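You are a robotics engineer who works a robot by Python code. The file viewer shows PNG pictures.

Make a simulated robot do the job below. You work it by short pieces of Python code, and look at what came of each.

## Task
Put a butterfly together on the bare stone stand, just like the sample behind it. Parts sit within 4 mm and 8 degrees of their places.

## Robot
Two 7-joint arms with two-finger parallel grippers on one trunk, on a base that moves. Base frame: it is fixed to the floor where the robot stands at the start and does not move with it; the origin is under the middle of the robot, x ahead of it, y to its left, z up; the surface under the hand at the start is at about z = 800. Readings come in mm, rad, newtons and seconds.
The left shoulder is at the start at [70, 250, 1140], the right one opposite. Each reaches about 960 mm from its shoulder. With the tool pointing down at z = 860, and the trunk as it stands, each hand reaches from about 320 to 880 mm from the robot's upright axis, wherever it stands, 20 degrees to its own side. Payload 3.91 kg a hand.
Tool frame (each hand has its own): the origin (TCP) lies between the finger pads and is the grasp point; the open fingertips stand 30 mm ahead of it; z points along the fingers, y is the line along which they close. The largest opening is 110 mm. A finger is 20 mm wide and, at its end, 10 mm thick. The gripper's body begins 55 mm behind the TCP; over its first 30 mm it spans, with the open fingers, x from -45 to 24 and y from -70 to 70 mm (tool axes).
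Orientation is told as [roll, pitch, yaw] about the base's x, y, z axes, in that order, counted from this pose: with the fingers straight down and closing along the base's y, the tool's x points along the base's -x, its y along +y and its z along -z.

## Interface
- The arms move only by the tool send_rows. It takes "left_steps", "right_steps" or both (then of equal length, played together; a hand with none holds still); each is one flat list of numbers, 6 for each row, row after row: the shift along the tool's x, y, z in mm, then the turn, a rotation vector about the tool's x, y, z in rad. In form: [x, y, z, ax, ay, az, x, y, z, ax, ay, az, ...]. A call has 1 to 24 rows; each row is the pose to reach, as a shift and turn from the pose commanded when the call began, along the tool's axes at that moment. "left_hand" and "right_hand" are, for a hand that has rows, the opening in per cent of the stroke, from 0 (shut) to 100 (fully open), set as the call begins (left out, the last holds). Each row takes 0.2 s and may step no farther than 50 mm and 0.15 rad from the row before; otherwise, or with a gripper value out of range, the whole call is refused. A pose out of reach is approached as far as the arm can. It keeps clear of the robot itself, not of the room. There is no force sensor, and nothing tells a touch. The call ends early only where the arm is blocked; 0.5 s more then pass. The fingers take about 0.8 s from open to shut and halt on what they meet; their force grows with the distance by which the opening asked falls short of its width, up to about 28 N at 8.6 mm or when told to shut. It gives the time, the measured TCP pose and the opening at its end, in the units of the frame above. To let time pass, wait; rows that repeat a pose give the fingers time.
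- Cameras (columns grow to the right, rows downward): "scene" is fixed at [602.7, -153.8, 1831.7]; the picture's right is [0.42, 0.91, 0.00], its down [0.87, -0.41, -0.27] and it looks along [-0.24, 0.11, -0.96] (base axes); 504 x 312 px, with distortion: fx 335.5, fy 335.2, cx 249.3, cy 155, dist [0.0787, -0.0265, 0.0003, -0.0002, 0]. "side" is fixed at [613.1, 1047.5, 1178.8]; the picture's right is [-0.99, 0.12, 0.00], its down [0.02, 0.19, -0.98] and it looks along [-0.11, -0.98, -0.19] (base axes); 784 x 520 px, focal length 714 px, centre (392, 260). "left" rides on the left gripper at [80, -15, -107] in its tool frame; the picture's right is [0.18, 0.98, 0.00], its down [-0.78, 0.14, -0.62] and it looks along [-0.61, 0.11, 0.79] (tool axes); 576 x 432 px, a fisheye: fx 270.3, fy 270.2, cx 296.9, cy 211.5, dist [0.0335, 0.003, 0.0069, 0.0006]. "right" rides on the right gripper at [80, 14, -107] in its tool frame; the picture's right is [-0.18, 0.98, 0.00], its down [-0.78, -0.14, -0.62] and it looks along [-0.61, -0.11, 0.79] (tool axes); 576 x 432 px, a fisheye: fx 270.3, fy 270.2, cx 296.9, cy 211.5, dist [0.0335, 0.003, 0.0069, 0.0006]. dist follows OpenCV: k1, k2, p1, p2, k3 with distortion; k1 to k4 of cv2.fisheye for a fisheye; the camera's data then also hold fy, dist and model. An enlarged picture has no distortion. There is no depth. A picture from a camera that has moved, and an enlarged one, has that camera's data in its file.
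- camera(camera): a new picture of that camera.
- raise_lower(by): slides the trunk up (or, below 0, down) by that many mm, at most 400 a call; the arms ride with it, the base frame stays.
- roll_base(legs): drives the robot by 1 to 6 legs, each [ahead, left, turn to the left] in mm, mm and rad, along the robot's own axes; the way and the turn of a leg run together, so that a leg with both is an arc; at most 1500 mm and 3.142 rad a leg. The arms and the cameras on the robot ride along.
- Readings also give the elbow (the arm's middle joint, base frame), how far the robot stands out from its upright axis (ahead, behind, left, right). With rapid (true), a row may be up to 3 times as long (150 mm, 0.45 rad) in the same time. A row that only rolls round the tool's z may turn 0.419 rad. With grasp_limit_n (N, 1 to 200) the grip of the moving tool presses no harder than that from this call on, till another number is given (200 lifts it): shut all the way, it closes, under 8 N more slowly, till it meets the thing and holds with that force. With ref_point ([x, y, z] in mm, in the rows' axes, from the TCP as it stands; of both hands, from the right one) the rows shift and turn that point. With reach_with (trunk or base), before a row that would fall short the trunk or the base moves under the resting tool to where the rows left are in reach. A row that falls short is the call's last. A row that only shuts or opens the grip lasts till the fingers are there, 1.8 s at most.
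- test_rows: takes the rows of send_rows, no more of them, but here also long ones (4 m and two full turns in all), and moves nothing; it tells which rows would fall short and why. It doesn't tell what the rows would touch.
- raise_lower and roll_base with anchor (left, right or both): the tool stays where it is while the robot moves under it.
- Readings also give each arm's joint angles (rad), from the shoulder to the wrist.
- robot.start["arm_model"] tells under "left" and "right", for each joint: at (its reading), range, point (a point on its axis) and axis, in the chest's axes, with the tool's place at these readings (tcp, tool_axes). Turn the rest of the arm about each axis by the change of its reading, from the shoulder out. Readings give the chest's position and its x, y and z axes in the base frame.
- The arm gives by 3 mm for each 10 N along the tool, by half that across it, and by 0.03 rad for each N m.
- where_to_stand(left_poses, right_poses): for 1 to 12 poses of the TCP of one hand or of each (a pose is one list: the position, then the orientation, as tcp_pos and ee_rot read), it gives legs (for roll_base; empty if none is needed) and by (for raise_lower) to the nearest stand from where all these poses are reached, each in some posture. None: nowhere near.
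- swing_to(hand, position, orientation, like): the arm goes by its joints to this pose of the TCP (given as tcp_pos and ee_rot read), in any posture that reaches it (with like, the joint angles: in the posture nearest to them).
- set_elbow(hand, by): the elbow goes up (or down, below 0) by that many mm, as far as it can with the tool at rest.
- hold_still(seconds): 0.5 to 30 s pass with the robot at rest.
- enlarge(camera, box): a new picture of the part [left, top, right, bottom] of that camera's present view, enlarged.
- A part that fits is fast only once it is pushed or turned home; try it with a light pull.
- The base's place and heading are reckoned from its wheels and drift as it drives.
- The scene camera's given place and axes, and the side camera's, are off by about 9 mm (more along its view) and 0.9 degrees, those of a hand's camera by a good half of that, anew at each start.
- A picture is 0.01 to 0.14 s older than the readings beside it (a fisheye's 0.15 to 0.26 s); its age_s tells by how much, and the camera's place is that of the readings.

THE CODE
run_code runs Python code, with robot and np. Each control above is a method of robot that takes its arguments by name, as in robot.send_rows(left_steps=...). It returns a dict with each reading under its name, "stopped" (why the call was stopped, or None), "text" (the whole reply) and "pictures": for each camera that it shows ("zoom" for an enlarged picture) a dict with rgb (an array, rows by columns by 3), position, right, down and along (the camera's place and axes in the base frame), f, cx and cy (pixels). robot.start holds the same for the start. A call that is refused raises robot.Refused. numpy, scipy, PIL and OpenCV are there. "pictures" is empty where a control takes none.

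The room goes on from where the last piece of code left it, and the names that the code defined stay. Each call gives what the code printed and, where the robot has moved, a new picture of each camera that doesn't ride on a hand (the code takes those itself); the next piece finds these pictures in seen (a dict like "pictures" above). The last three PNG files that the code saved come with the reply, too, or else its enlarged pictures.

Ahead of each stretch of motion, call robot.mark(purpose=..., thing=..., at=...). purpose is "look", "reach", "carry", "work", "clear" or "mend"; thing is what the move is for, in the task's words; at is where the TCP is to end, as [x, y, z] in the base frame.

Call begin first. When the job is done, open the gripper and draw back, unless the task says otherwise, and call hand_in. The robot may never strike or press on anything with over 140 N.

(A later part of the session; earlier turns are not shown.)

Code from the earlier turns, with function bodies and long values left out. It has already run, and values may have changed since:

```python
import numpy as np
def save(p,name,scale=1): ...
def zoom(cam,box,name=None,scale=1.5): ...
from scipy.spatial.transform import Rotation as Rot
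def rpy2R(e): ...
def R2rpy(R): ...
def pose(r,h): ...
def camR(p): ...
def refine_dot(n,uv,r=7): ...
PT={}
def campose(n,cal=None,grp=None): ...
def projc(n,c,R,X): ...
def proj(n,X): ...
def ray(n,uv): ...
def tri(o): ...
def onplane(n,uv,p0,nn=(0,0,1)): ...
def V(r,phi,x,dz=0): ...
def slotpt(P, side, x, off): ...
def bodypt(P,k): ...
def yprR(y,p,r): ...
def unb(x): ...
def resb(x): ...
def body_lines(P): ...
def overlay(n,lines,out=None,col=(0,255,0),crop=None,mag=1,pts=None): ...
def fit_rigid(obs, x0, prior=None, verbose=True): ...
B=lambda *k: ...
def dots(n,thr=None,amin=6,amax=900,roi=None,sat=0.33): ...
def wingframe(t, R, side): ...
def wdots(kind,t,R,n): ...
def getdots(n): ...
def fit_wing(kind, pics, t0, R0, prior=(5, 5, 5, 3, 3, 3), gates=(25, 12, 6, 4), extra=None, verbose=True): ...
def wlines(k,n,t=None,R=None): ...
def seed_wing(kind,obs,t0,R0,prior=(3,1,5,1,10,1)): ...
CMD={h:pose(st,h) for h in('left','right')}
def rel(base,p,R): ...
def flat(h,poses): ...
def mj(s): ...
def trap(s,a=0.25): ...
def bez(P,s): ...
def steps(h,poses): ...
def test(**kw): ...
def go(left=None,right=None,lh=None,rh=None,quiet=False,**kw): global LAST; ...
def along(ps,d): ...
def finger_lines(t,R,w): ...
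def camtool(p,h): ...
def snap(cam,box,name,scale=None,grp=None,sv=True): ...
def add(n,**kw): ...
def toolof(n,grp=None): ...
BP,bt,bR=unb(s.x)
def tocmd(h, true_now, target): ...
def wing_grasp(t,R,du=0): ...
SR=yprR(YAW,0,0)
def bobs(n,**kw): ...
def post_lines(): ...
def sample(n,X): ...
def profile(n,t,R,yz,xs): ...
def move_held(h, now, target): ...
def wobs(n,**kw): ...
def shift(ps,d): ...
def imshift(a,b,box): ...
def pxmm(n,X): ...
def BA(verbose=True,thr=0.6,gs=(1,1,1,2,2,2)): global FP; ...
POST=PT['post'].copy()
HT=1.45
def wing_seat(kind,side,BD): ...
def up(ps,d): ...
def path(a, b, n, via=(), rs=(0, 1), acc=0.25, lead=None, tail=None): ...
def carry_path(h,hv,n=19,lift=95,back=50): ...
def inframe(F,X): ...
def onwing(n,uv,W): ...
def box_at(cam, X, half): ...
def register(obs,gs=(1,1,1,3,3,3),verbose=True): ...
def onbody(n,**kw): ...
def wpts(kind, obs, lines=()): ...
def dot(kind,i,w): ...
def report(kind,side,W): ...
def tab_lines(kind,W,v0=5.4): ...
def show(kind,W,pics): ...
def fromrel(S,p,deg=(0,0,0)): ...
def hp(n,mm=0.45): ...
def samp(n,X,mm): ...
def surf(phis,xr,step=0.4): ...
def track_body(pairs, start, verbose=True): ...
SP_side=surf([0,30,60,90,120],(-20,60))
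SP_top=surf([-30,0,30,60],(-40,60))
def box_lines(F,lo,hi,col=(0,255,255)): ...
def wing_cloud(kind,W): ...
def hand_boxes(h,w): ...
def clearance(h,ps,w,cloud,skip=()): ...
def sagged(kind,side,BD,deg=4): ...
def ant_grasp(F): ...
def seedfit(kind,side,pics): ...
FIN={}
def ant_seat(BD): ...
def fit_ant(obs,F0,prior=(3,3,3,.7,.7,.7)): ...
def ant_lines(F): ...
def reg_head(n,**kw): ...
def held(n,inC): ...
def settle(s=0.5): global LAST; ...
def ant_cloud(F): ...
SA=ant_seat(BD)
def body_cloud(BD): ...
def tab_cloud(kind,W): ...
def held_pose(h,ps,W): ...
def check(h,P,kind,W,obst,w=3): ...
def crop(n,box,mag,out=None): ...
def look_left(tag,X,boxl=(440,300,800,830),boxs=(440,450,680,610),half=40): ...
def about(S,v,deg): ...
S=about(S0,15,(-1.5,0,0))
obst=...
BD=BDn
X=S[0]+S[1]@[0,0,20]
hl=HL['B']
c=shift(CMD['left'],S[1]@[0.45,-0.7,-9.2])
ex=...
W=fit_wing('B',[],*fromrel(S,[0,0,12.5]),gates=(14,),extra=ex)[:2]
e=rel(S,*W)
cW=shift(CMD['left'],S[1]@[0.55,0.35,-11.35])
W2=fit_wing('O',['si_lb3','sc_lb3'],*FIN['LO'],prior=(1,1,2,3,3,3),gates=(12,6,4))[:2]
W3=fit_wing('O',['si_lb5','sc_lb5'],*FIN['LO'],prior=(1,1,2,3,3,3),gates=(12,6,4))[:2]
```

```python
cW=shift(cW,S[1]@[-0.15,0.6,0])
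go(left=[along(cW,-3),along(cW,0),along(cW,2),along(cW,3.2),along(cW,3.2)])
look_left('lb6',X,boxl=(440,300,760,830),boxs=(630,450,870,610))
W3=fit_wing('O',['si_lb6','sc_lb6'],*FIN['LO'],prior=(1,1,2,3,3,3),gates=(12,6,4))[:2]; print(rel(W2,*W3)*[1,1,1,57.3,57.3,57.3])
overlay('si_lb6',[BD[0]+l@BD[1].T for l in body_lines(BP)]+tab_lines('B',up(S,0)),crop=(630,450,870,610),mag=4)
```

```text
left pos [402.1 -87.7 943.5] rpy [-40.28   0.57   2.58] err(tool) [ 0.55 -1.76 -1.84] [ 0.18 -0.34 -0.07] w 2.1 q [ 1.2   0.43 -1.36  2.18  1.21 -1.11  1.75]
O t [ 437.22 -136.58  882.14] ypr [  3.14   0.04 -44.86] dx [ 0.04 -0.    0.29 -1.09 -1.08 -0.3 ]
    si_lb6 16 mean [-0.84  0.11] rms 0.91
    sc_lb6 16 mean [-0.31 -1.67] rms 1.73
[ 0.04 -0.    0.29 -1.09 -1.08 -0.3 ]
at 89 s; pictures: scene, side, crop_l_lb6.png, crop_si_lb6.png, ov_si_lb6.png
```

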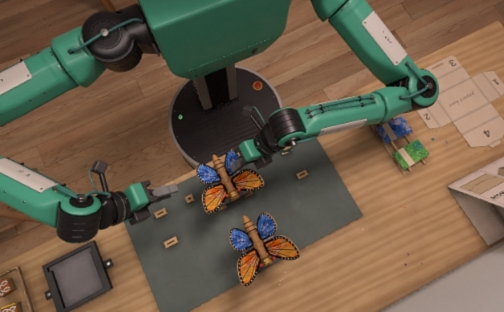

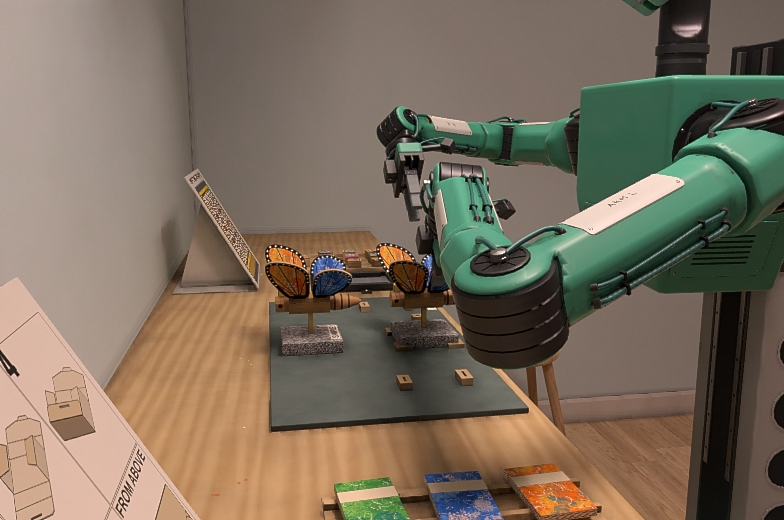

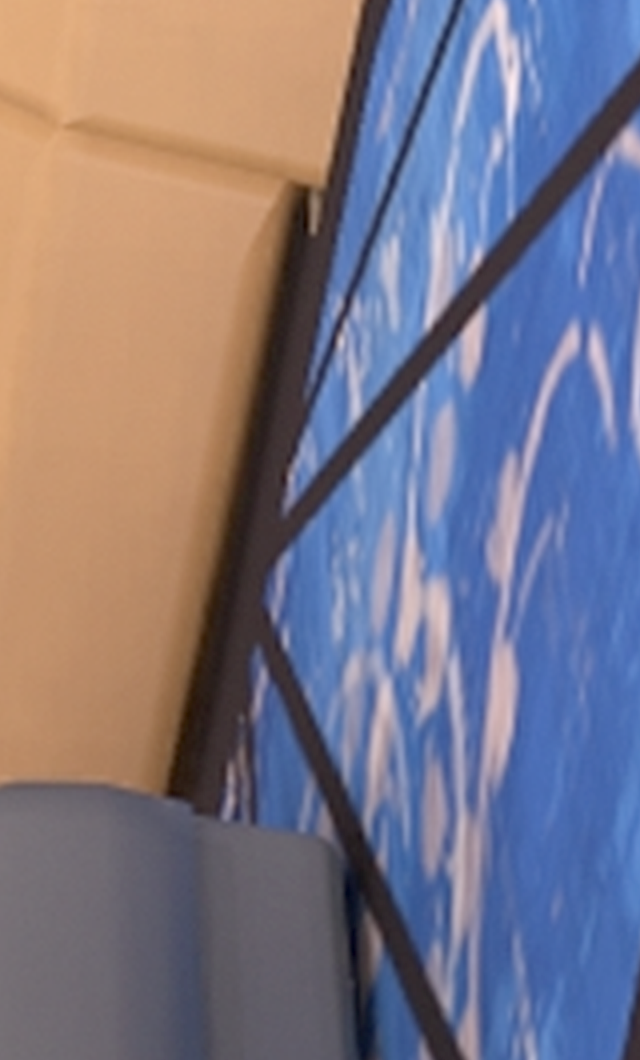

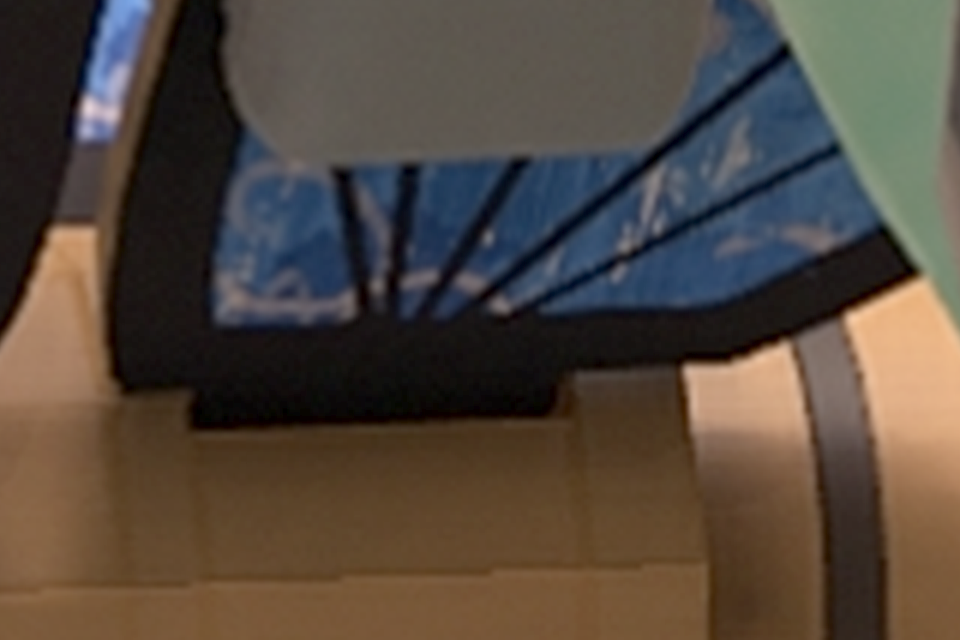

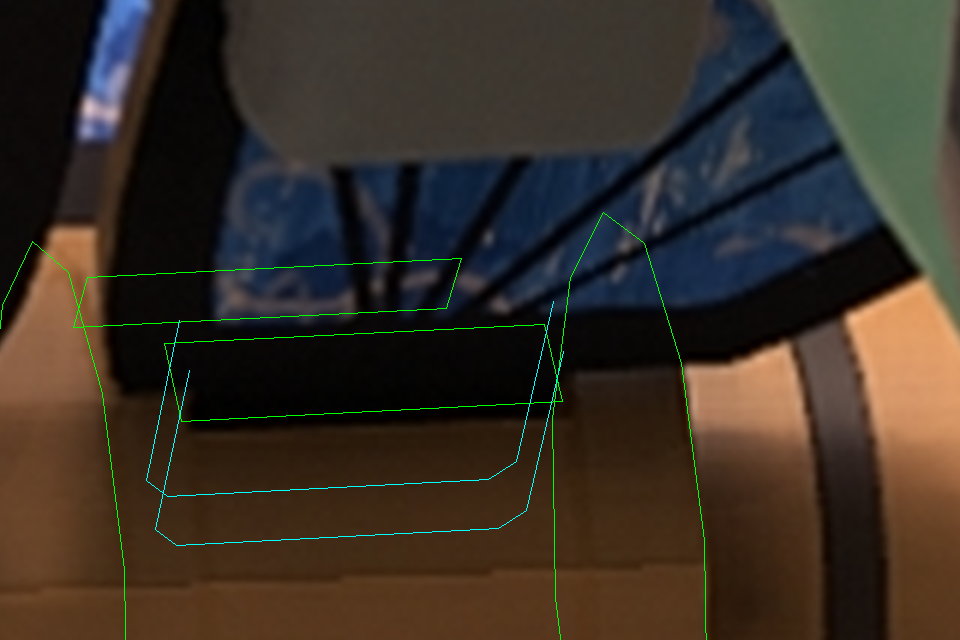

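```python
a=along(cW,0.8); b=shift(along(cW,-125),[-5,20,15])
P=[along(cW,1.5),a]+path(a,b,9,via=[along(cW,-100)[0]],acc=0.3,lead=-a[1][:,2]*60); print(steps('left',P),b[0])
obst['LB']=wing_cloud('B',S); obst['LO']=wing_cloud('O',W3)
check('left',P,None,None,obst,w=26)
robot.mark(purpose='clear',thing='left hind (blue) wing',at=[float(v) for v in b[0].round(0)])
go(left=P,lh=24)
snap('side',[365,232,475,318],'si_f')
snap('scene',[190,148,270,218],'sc_f')
snap('side',[255,232,485,365],'si_both')
```

```text
(np.float64(23.905448978660058), 0.0) [ 395.64   15.06 1054.  ]
0 [403. -86. 942.] {} ('LO:fing1', 9.5)
1 [403. -86. 943.] {} ('LO:fing1', 9.5)
2 [402. -83. 946.] {} ('LO:fing1', 9.6)
3 [402. -75. 956.] {} ('LO:fing1', 9.9)
4 [402. -61. 973.] {} ('LO:tip1', 10.2)
5 [402. -45. 991.] {} ('LB:tip-1', 13.3)
6 [ 401.  -29. 1009.] {} ('LO:tip1', 27.4)
7 [ 399.  -13. 1026.] {} ('LO:tip1', 46.8)
8 [ 397.    2. 1042.] {} ('LO:tip1', 67.3)
9 [ 396.   12. 1051.] {} ('LO:tip1', 84.6)
10 [ 396.   15. 1054.] {} ('LO:tip1', 94.2)
left pos [ 393.4   13.1 1055.1] rpy [-40.22   0.8    2.46] err(tool) [ 2.33 -2.12  0.39] [ 0.12 -0.1  -0.13] w 26.2 q [ 1.36  0.68 -1.13  2.33  1.59 -1.2   1.68]
at 91 s; pictures: scene, side, si_f.png, sc_f.png, si_both.png
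```

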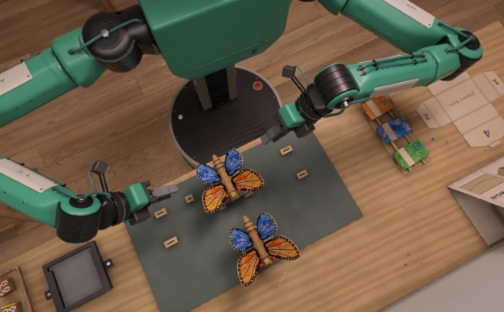

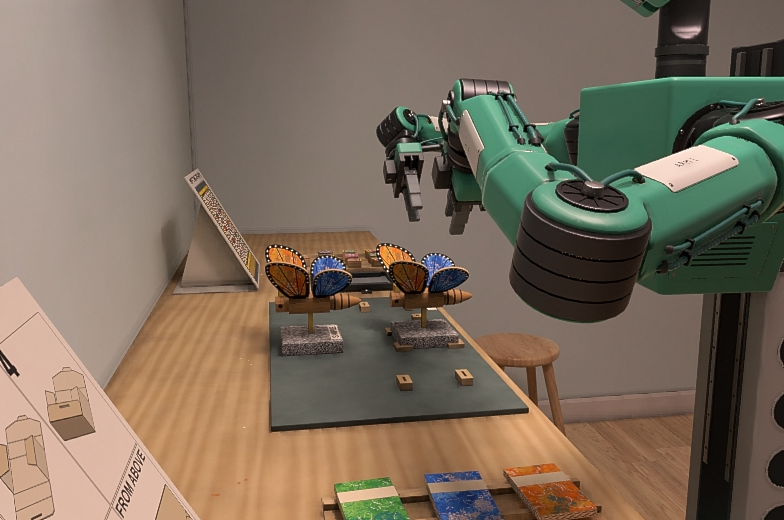

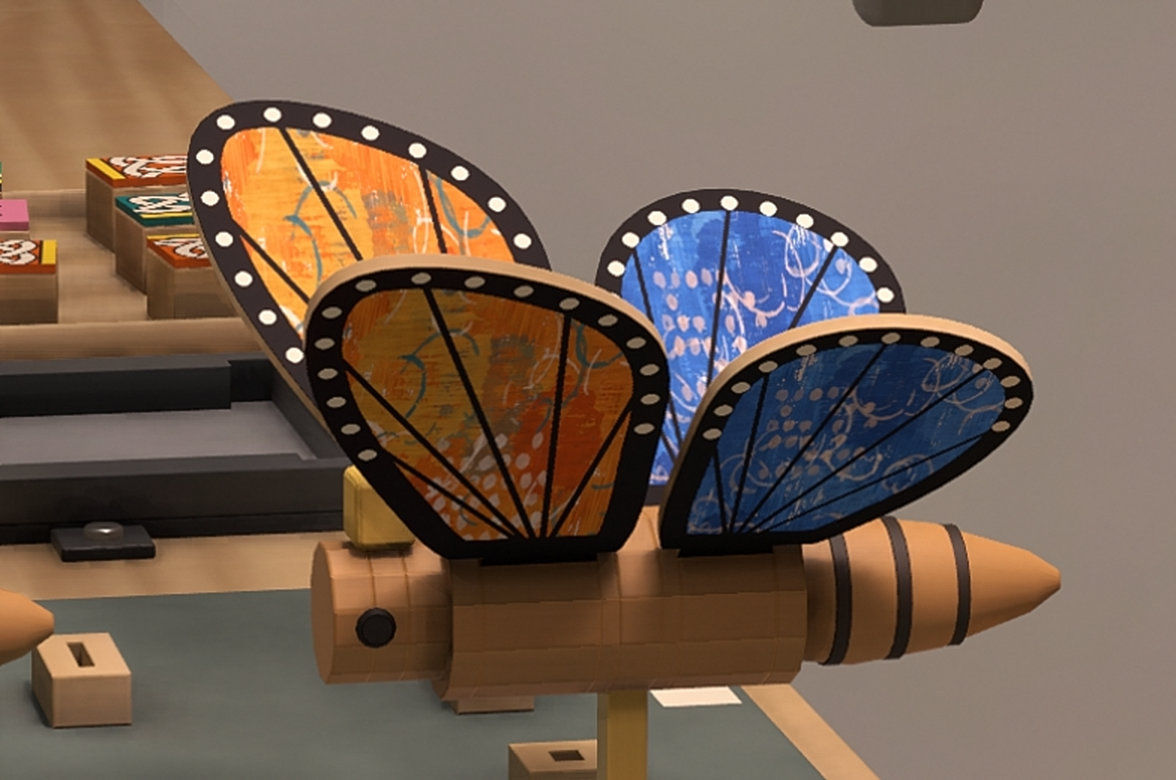

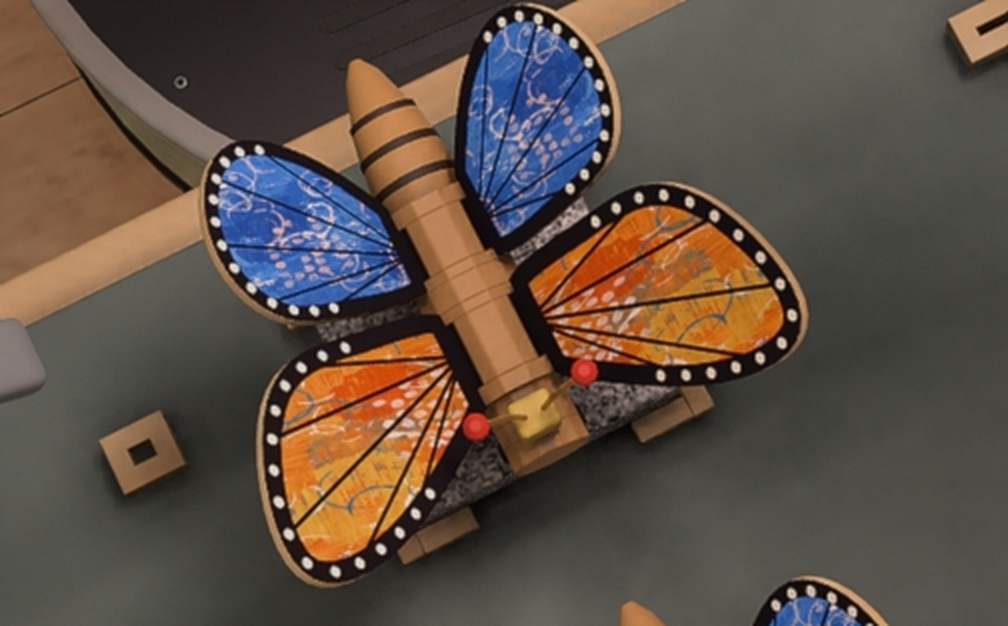

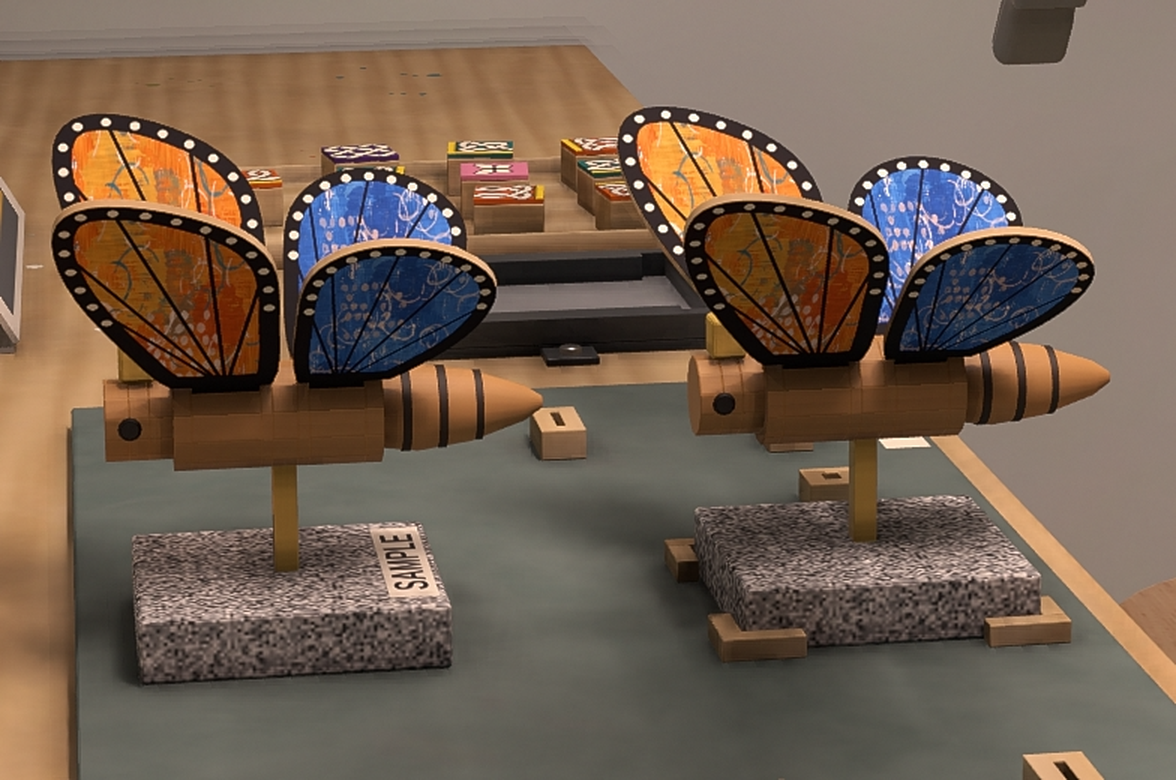

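```python
snap('scene',[228,205,308,295],'sc_sample'); snap('side',[255,232,365,318],'si_sample')
Ps=SP_side[(SP_side[:,2]<5)]
BDf=track_body([('si_b1','si_f',Ps),('sc_b1','sc_f',SP_top[np.abs(SP_top[:,1])<9])],BD)
print('post',POST); print('SR',SR,'SA',SA)
res={}
for k,kind,side in(('RO','O',-1),('RB','B',-1),('LO','O',1),('LB','B',1)):
    best=None
    for sag in(-2,0,2,4,6,8):
        W=fit_wing(kind,['si_f','sc_f'],*sagged(kind,side,BDf,sag),prior=(1,1,2,3,3,3),gates=(14,8,5),verbose=False)
        n=sum(len(ii) for _,ii,_ in W[2])
        if best is None or n>best[0]: best=(n,W)
    W=fit_wing(kind,['si_f','sc_f'],*best[1][:2],prior=(2,2,2,3,3,3),gates=(5,4))[:2]; res[k]=W
    e=rel(wing_seat(kind,side,BDf),*W); print(k,'vs seat',e[:3],np.degrees(e[3:]))
```

```text
body [ 418.07 -136.21  882.21] [3.18 0.65 2.83]
post [ 418.59 -136.85  880.17]
SR [[ 1.   -0.06  0.  ]
 [ 0.06  1.    0.  ]
 [ 0.    0.    1.  ]] SA (array([ 465.55, -134.16,  893.38]), array([[ 1.  , -0.06,  0.03],
       [ 0.06,  1.  , -0.05],
       [-0.03,  0.05,  1.  ]]))
O t [ 437.43 -134.81  882.12] ypr [ 3.6   0.17 44.93] dx [ 0.01  0.1  -0.    0.06 -0.01 -0.01]
    si_f 14 mean [-1.12  0.12] rms 1.19
    sc_f 16 mean [-0.33 -1.98] rms 2.03
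RO vs seat [ 0.46  0.32 -0.14] [ 0.1  -0.04  0.64]
B t [ 401.98 -137.24  882.  ] ypr [ 2.98 -0.33 44.65] dx [ 0.06  0.07  0.01  0.05 -0.04 -0.  ]
    si_f 10 mean [-1.06 -0.09] rms 1.77
    sc_f 11 mean [-0.28 -1.46] rms 1.63
RB vs seat [ 0.76 -0.37 -0.18] [-0.18 -0.83  0.54]
O t [ 437.21 -136.5   882.1 ] ypr [  3.32   0.33 -44.95] dx [ 0.01 -0.02 -0.   -0.01 -0.01  0.  ]
    si_f 16 mean [-0.69  0.1 ] rms 0.79
    sc_f 16 mean [-0.31 -1.59] rms 1.64
LO vs seat [ 0.14 -1.12 -0.77] [-5.78 -0.33 -0.11]
B t [ 401.56 -138.56  882.17] ypr [  3.94  -0.39 -44.84] dx [ 0.08  0.02 -0.01  0.02 -0.04 -0.01]
    si_f 10 mean [-0.77  0.12] rms 1.24
    sc_f 10 mean [-0.22 -1.17] rms 1.22
LB vs seat [ 0.27 -0.96 -1.08] [-5.67 -1.28 -0.13]
at 91 s; pictures: sc_sample.png, si_sample.png
```

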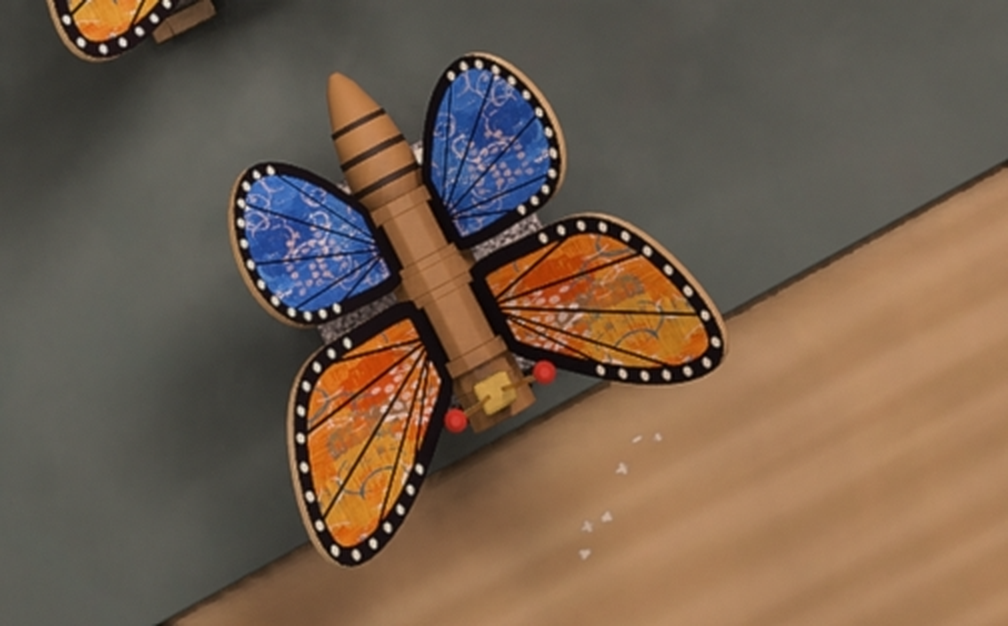

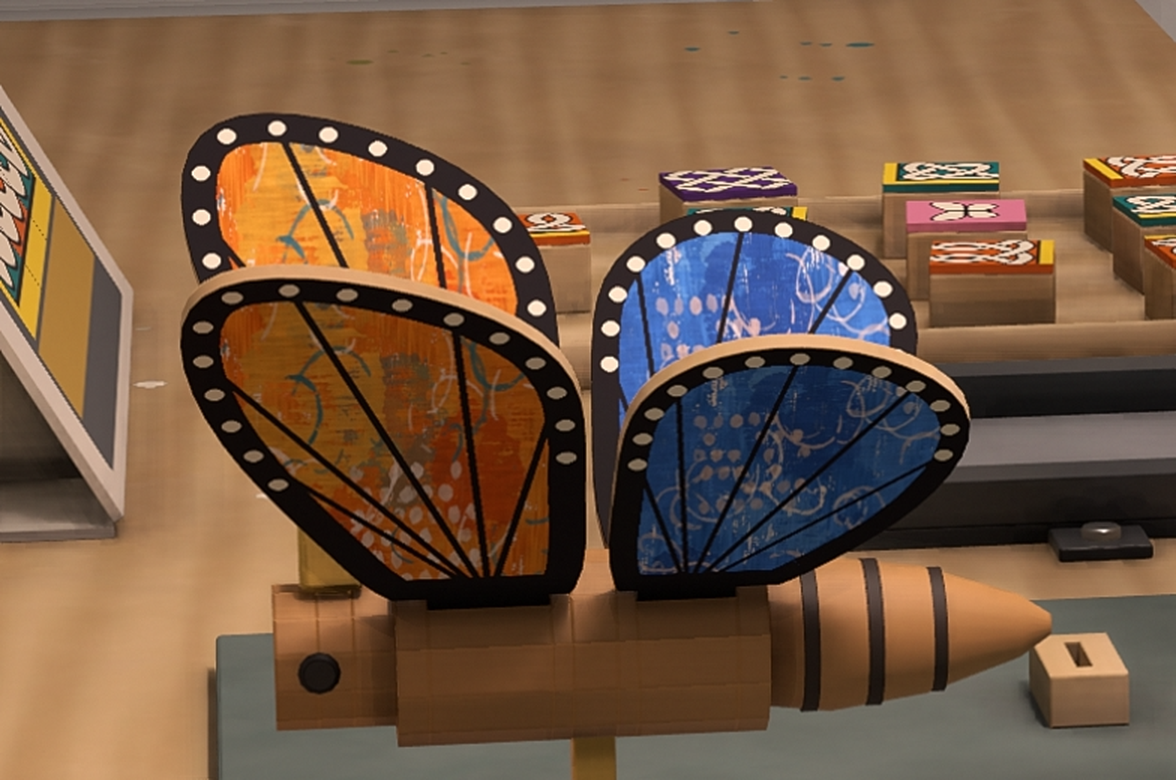

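```python
e1=tri([('si_sample',(320,673))]) if False else None
ref=np.array([PT['so%d'%i] for i in range(14)])
best=None
for dx in np.arange(160,215,5):
    for yaw in(-6,-3,0,3):
      for dy in(-10,0,10,20):
        G=Rot.from_euler('z',yaw,degrees=True).as_matrix(); c=0
        for k,kind in(('RO','O'),('LO','O'),('LB','B'),('RB','B')):
            W=(BDf[0]+[dx,dy,0]+G@(res[k][0]-BDf[0]),G@res[k][1]); D=getdots('sc_sample'); q=proj('sc_sample',wdots(kind,*W,'sc_sample'))
            c+=np.minimum(np.linalg.norm(q[:,None]-D[None],axis=2).min(1),25).sum()
        if best is None or c<best[0]: best=(c,dx,dy,yaw)
print(best); _,dx,dy,yaw=best; G=Rot.from_euler('z',yaw,degrees=True).as_matrix(); smp={}
for k,kind in(('RO','O'),('LO','O'),('LB','B'),('RB','B')):
    W=(BDf[0]+[dx,dy,0]+G@(res[k][0]-BDf[0]),G@res[k][1])
    W=fit_wing(kind,['sc_sample'],*W,prior=(5,5,.5,.5,.5,2),gates=(20,12,8),verbose=False)[:2]
    smp[k]=fit_wing(kind,['si_sample','sc_sample'],*W,prior=(3,3,3,3,3,3),gates=(22,12,6,4))[:2]
def frame(d):
    o=np.mean([w[0] for w in d.values()],0); x=np.mean([w[1][:,0] for w in d.values()],0); ya=np.arctan2(x[1],x[0]); return o,Rot.from_euler('z',ya).as_matrix()
Fa,Fb=frame(res),frame(smp); print('mean origins',Fa[0],Fb[0])
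for k in res:
    pa=inframe(Fa,res[k][0]+res[k][1]@[0,0,11]); pb=inframe(Fb,smp[k][0]+smp[k][1]@[0,0,11])
    ca=inframe(Fa,res[k][0]+res[k][1]@[0,0,60]); cb=inframe(Fb,smp[k][0]+smp[k][1]@[0,0,60])
    print(k,'tab diff',pa-pb,'mid diff',ca-cb,'angle',np.degrees(Rot.from_matrix((Fa[1].T@res[k][1]).T@(Fb[1].T@smp[k][1])).magnitude()).round(1))
Xa=ant_seat(BDf)[0]+[0,0,15]
snap('left',box_at('left',Xa,70),'l_f'); snap('right',box_at('right',Xa,70),'r_f')
```

```text
(np.float64(580.549203924266), np.int64(195), 10, 0)
O t [ 632.73 -123.52  881.94] ypr [ 3.22  0.01 42.03] dx [ 0.07 -0.81 -0.87 -0.13 -0.35  0.02]
    si_sample 12 mean [-1.04 -0.02] rms 1.11
    sc_sample 16 mean [-0.5  -1.58] rms 1.72
O t [ 632.49 -124.5   881.86] ypr [  3.51   0.01 -42.05] dx [-0.35 -0.98  1.32  0.23 -0.22 -0.12]
    si_sample 16 mean [-0.65 -0.01] rms 0.79
    sc_sample 16 mean [-0.51 -1.62] rms 1.72
B t [ 596.47 -126.59  881.88] ypr [  3.57   0.03 -42.05] dx [-0.88  1.82  1.2   2.29  0.31  0.51]
    si_sample 10 mean [-0.64  0.06] rms 1.36
    sc_sample 7 mean [-0.4  -1.44] rms 1.51
B t [ 596.47 -131.06  880.99] ypr [ 3.11  0.04 42.19] dx [-1.32 -0.53  2.05 -2.48  0.47 -0.03]
    si_sample 12 mean [-0.04 -0.2 ] rms 1.22
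    sc_sample 2 mean [0.13 0.55] rms 1.8
mean origins [ 419.55 -136.78  882.1 ] [ 614.54 -126.42  881.67]
RO tab diff [-0.3  -1.35 -0.63] mid diff [-0.04 -3.15 -2.34] angle 2.9
RB tab diff [0.67 3.83 0.26] mid diff [ 0.3   2.31 -1.19] angle 2.5
LO tab diff [-0.3  -1.26 -0.57] mid diff [ 0.07  0.54 -2.28] angle 2.9
LB tab diff [-0.1  -1.19 -0.52] mid diff [-0.53  0.55 -2.16] angle 2.8
at 91 s; pictures: l_f.png, r_f.png
```

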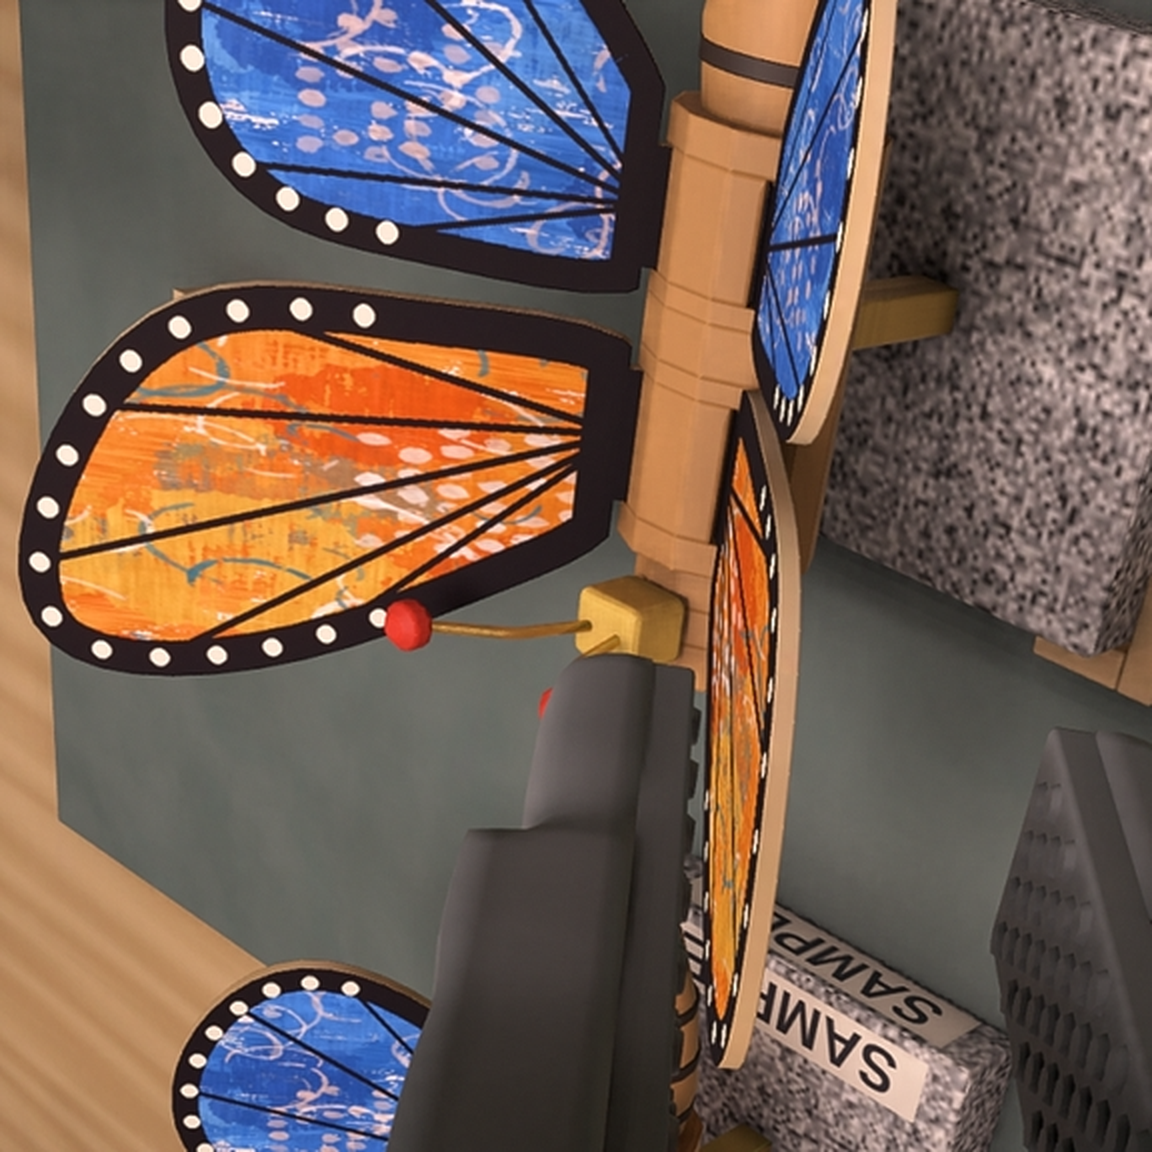

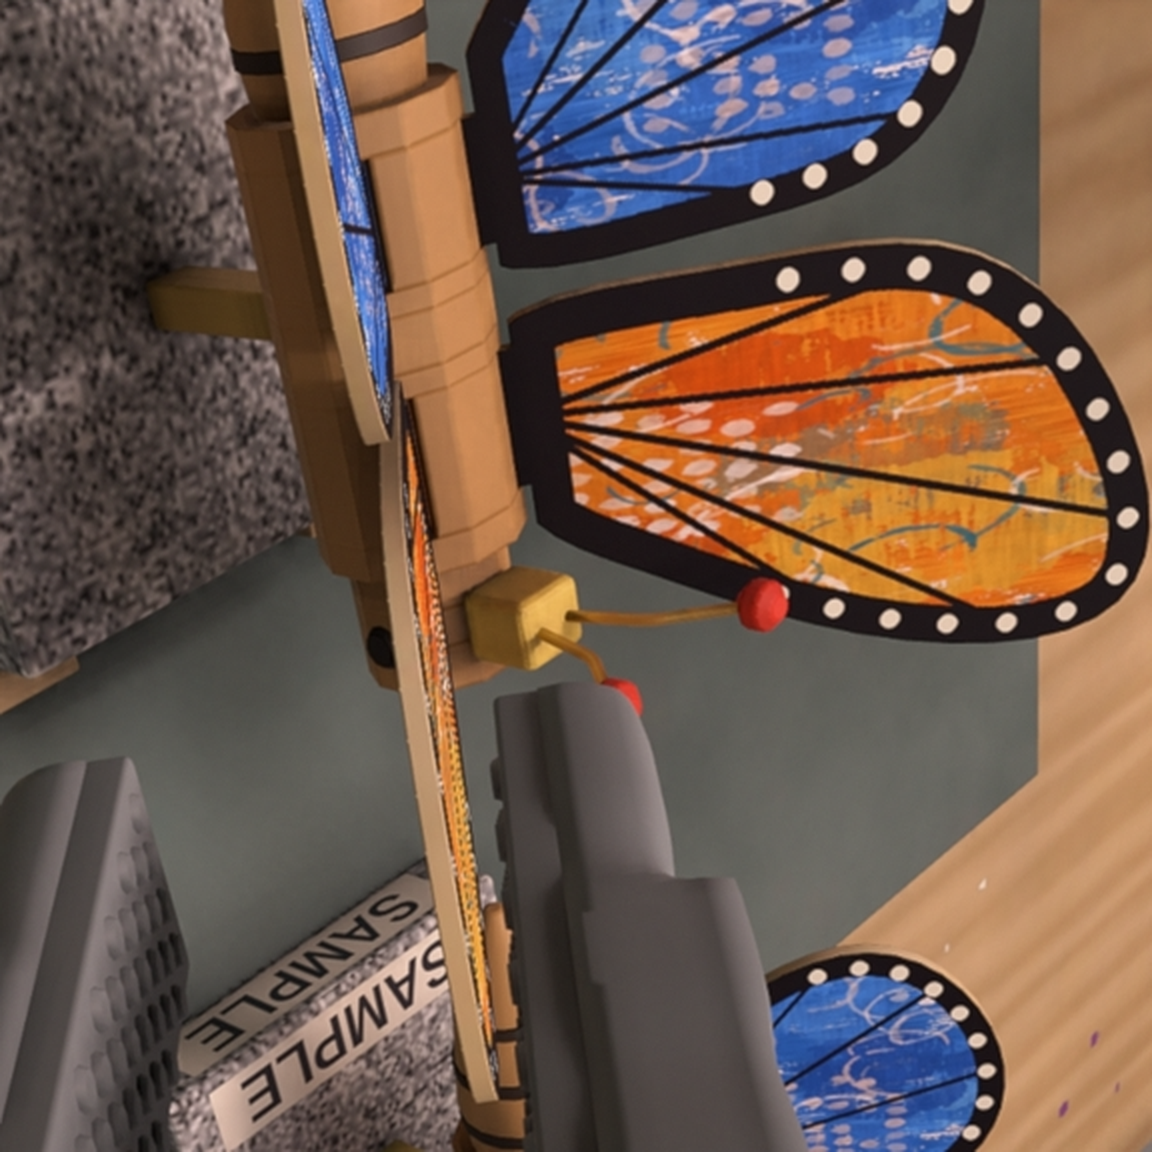

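```python
W=(smp['RO'][0]+(smp['LB'][0]-smp['LO'][0]),smp['RO'][1])
smp['RB']=fit_wing('B',['si_sample','sc_sample'],*W,prior=(3,3,3,3,3,3),gates=(12,6,4))[:2]
Fa,Fb=frame(res),frame(smp); print('mean origins',Fa[0],Fb[0],'yaw',[np.degrees(np.arctan2(F[1][1,0],F[1][0,0])).round(1) for F in(Fa,Fb)])
for k in res:
    d=[inframe(Fa,res[k][0]+res[k][1]@[0,0,v])-inframe(Fb,smp[k][0]+smp[k][1]@[0,0,v]) for v in(11,60)]
    print(k,'tab diff',d[0],'mid diff',d[1],'angle',np.degrees(Rot.from_matrix((Fa[1].T@res[k][1]).T@(Fb[1].T@smp[k][1])).magnitude()).round(1))
for n,F,uv in(('sc_f',Fa,[(476,426),(583,372)]),('sc_sample',Fb,[(456,420),(544,372)])):
    for s,p in zip((-1,1),uv): print(n,'ball px error',proj(n,F[0]+F[1]@[46,s*18,55.5])[0]-p,'px/mm',round(float(pxmm(n,F[0])),1))
```

```text
B t [ 596.54 -125.56  882.12] ypr [ 3.32 -0.06 42.24] dx [-0.17  0.15  0.07  0.21  0.02  0.12]
    si_sample 12 mean [-0.46 -0.22] rms 1.35
    sc_sample 7 mean [-0.44 -1.77] rms 1.84
mean origins [ 419.55 -136.78  882.1 ] [ 614.56 -125.04  881.95] yaw [np.float64(3.5), np.float64(3.4)]
RO tab diff [-0.2   0.04 -0.35] mid diff [ 0.09 -1.76 -2.06] angle 2.9
RB tab diff [ 0.37 -0.29 -0.58] mid diff [-0.04 -1.78 -2.  ] angle 2.5
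LO tab diff [-0.21  0.13 -0.29] mid diff [ 0.13  1.92 -1.99] angle 2.9
LB tab diff [-0.01  0.17 -0.23] mid diff [-0.47  1.9  -1.88] angle 2.8
sc_f ball px error [-0.43 -0.28] px/mm 3.2
sc_f ball px error [ 0.85 -1.18] px/mm 3.2
sc_sample ball px error [-0.43 -0.35] px/mm 2.7
sc_sample ball px error [ 0.33 -0.43] px/mm 2.7
at 91 s; pictures: none, as the robot has not moved
```

Request:
hand_in()

```text
Handed in.
```

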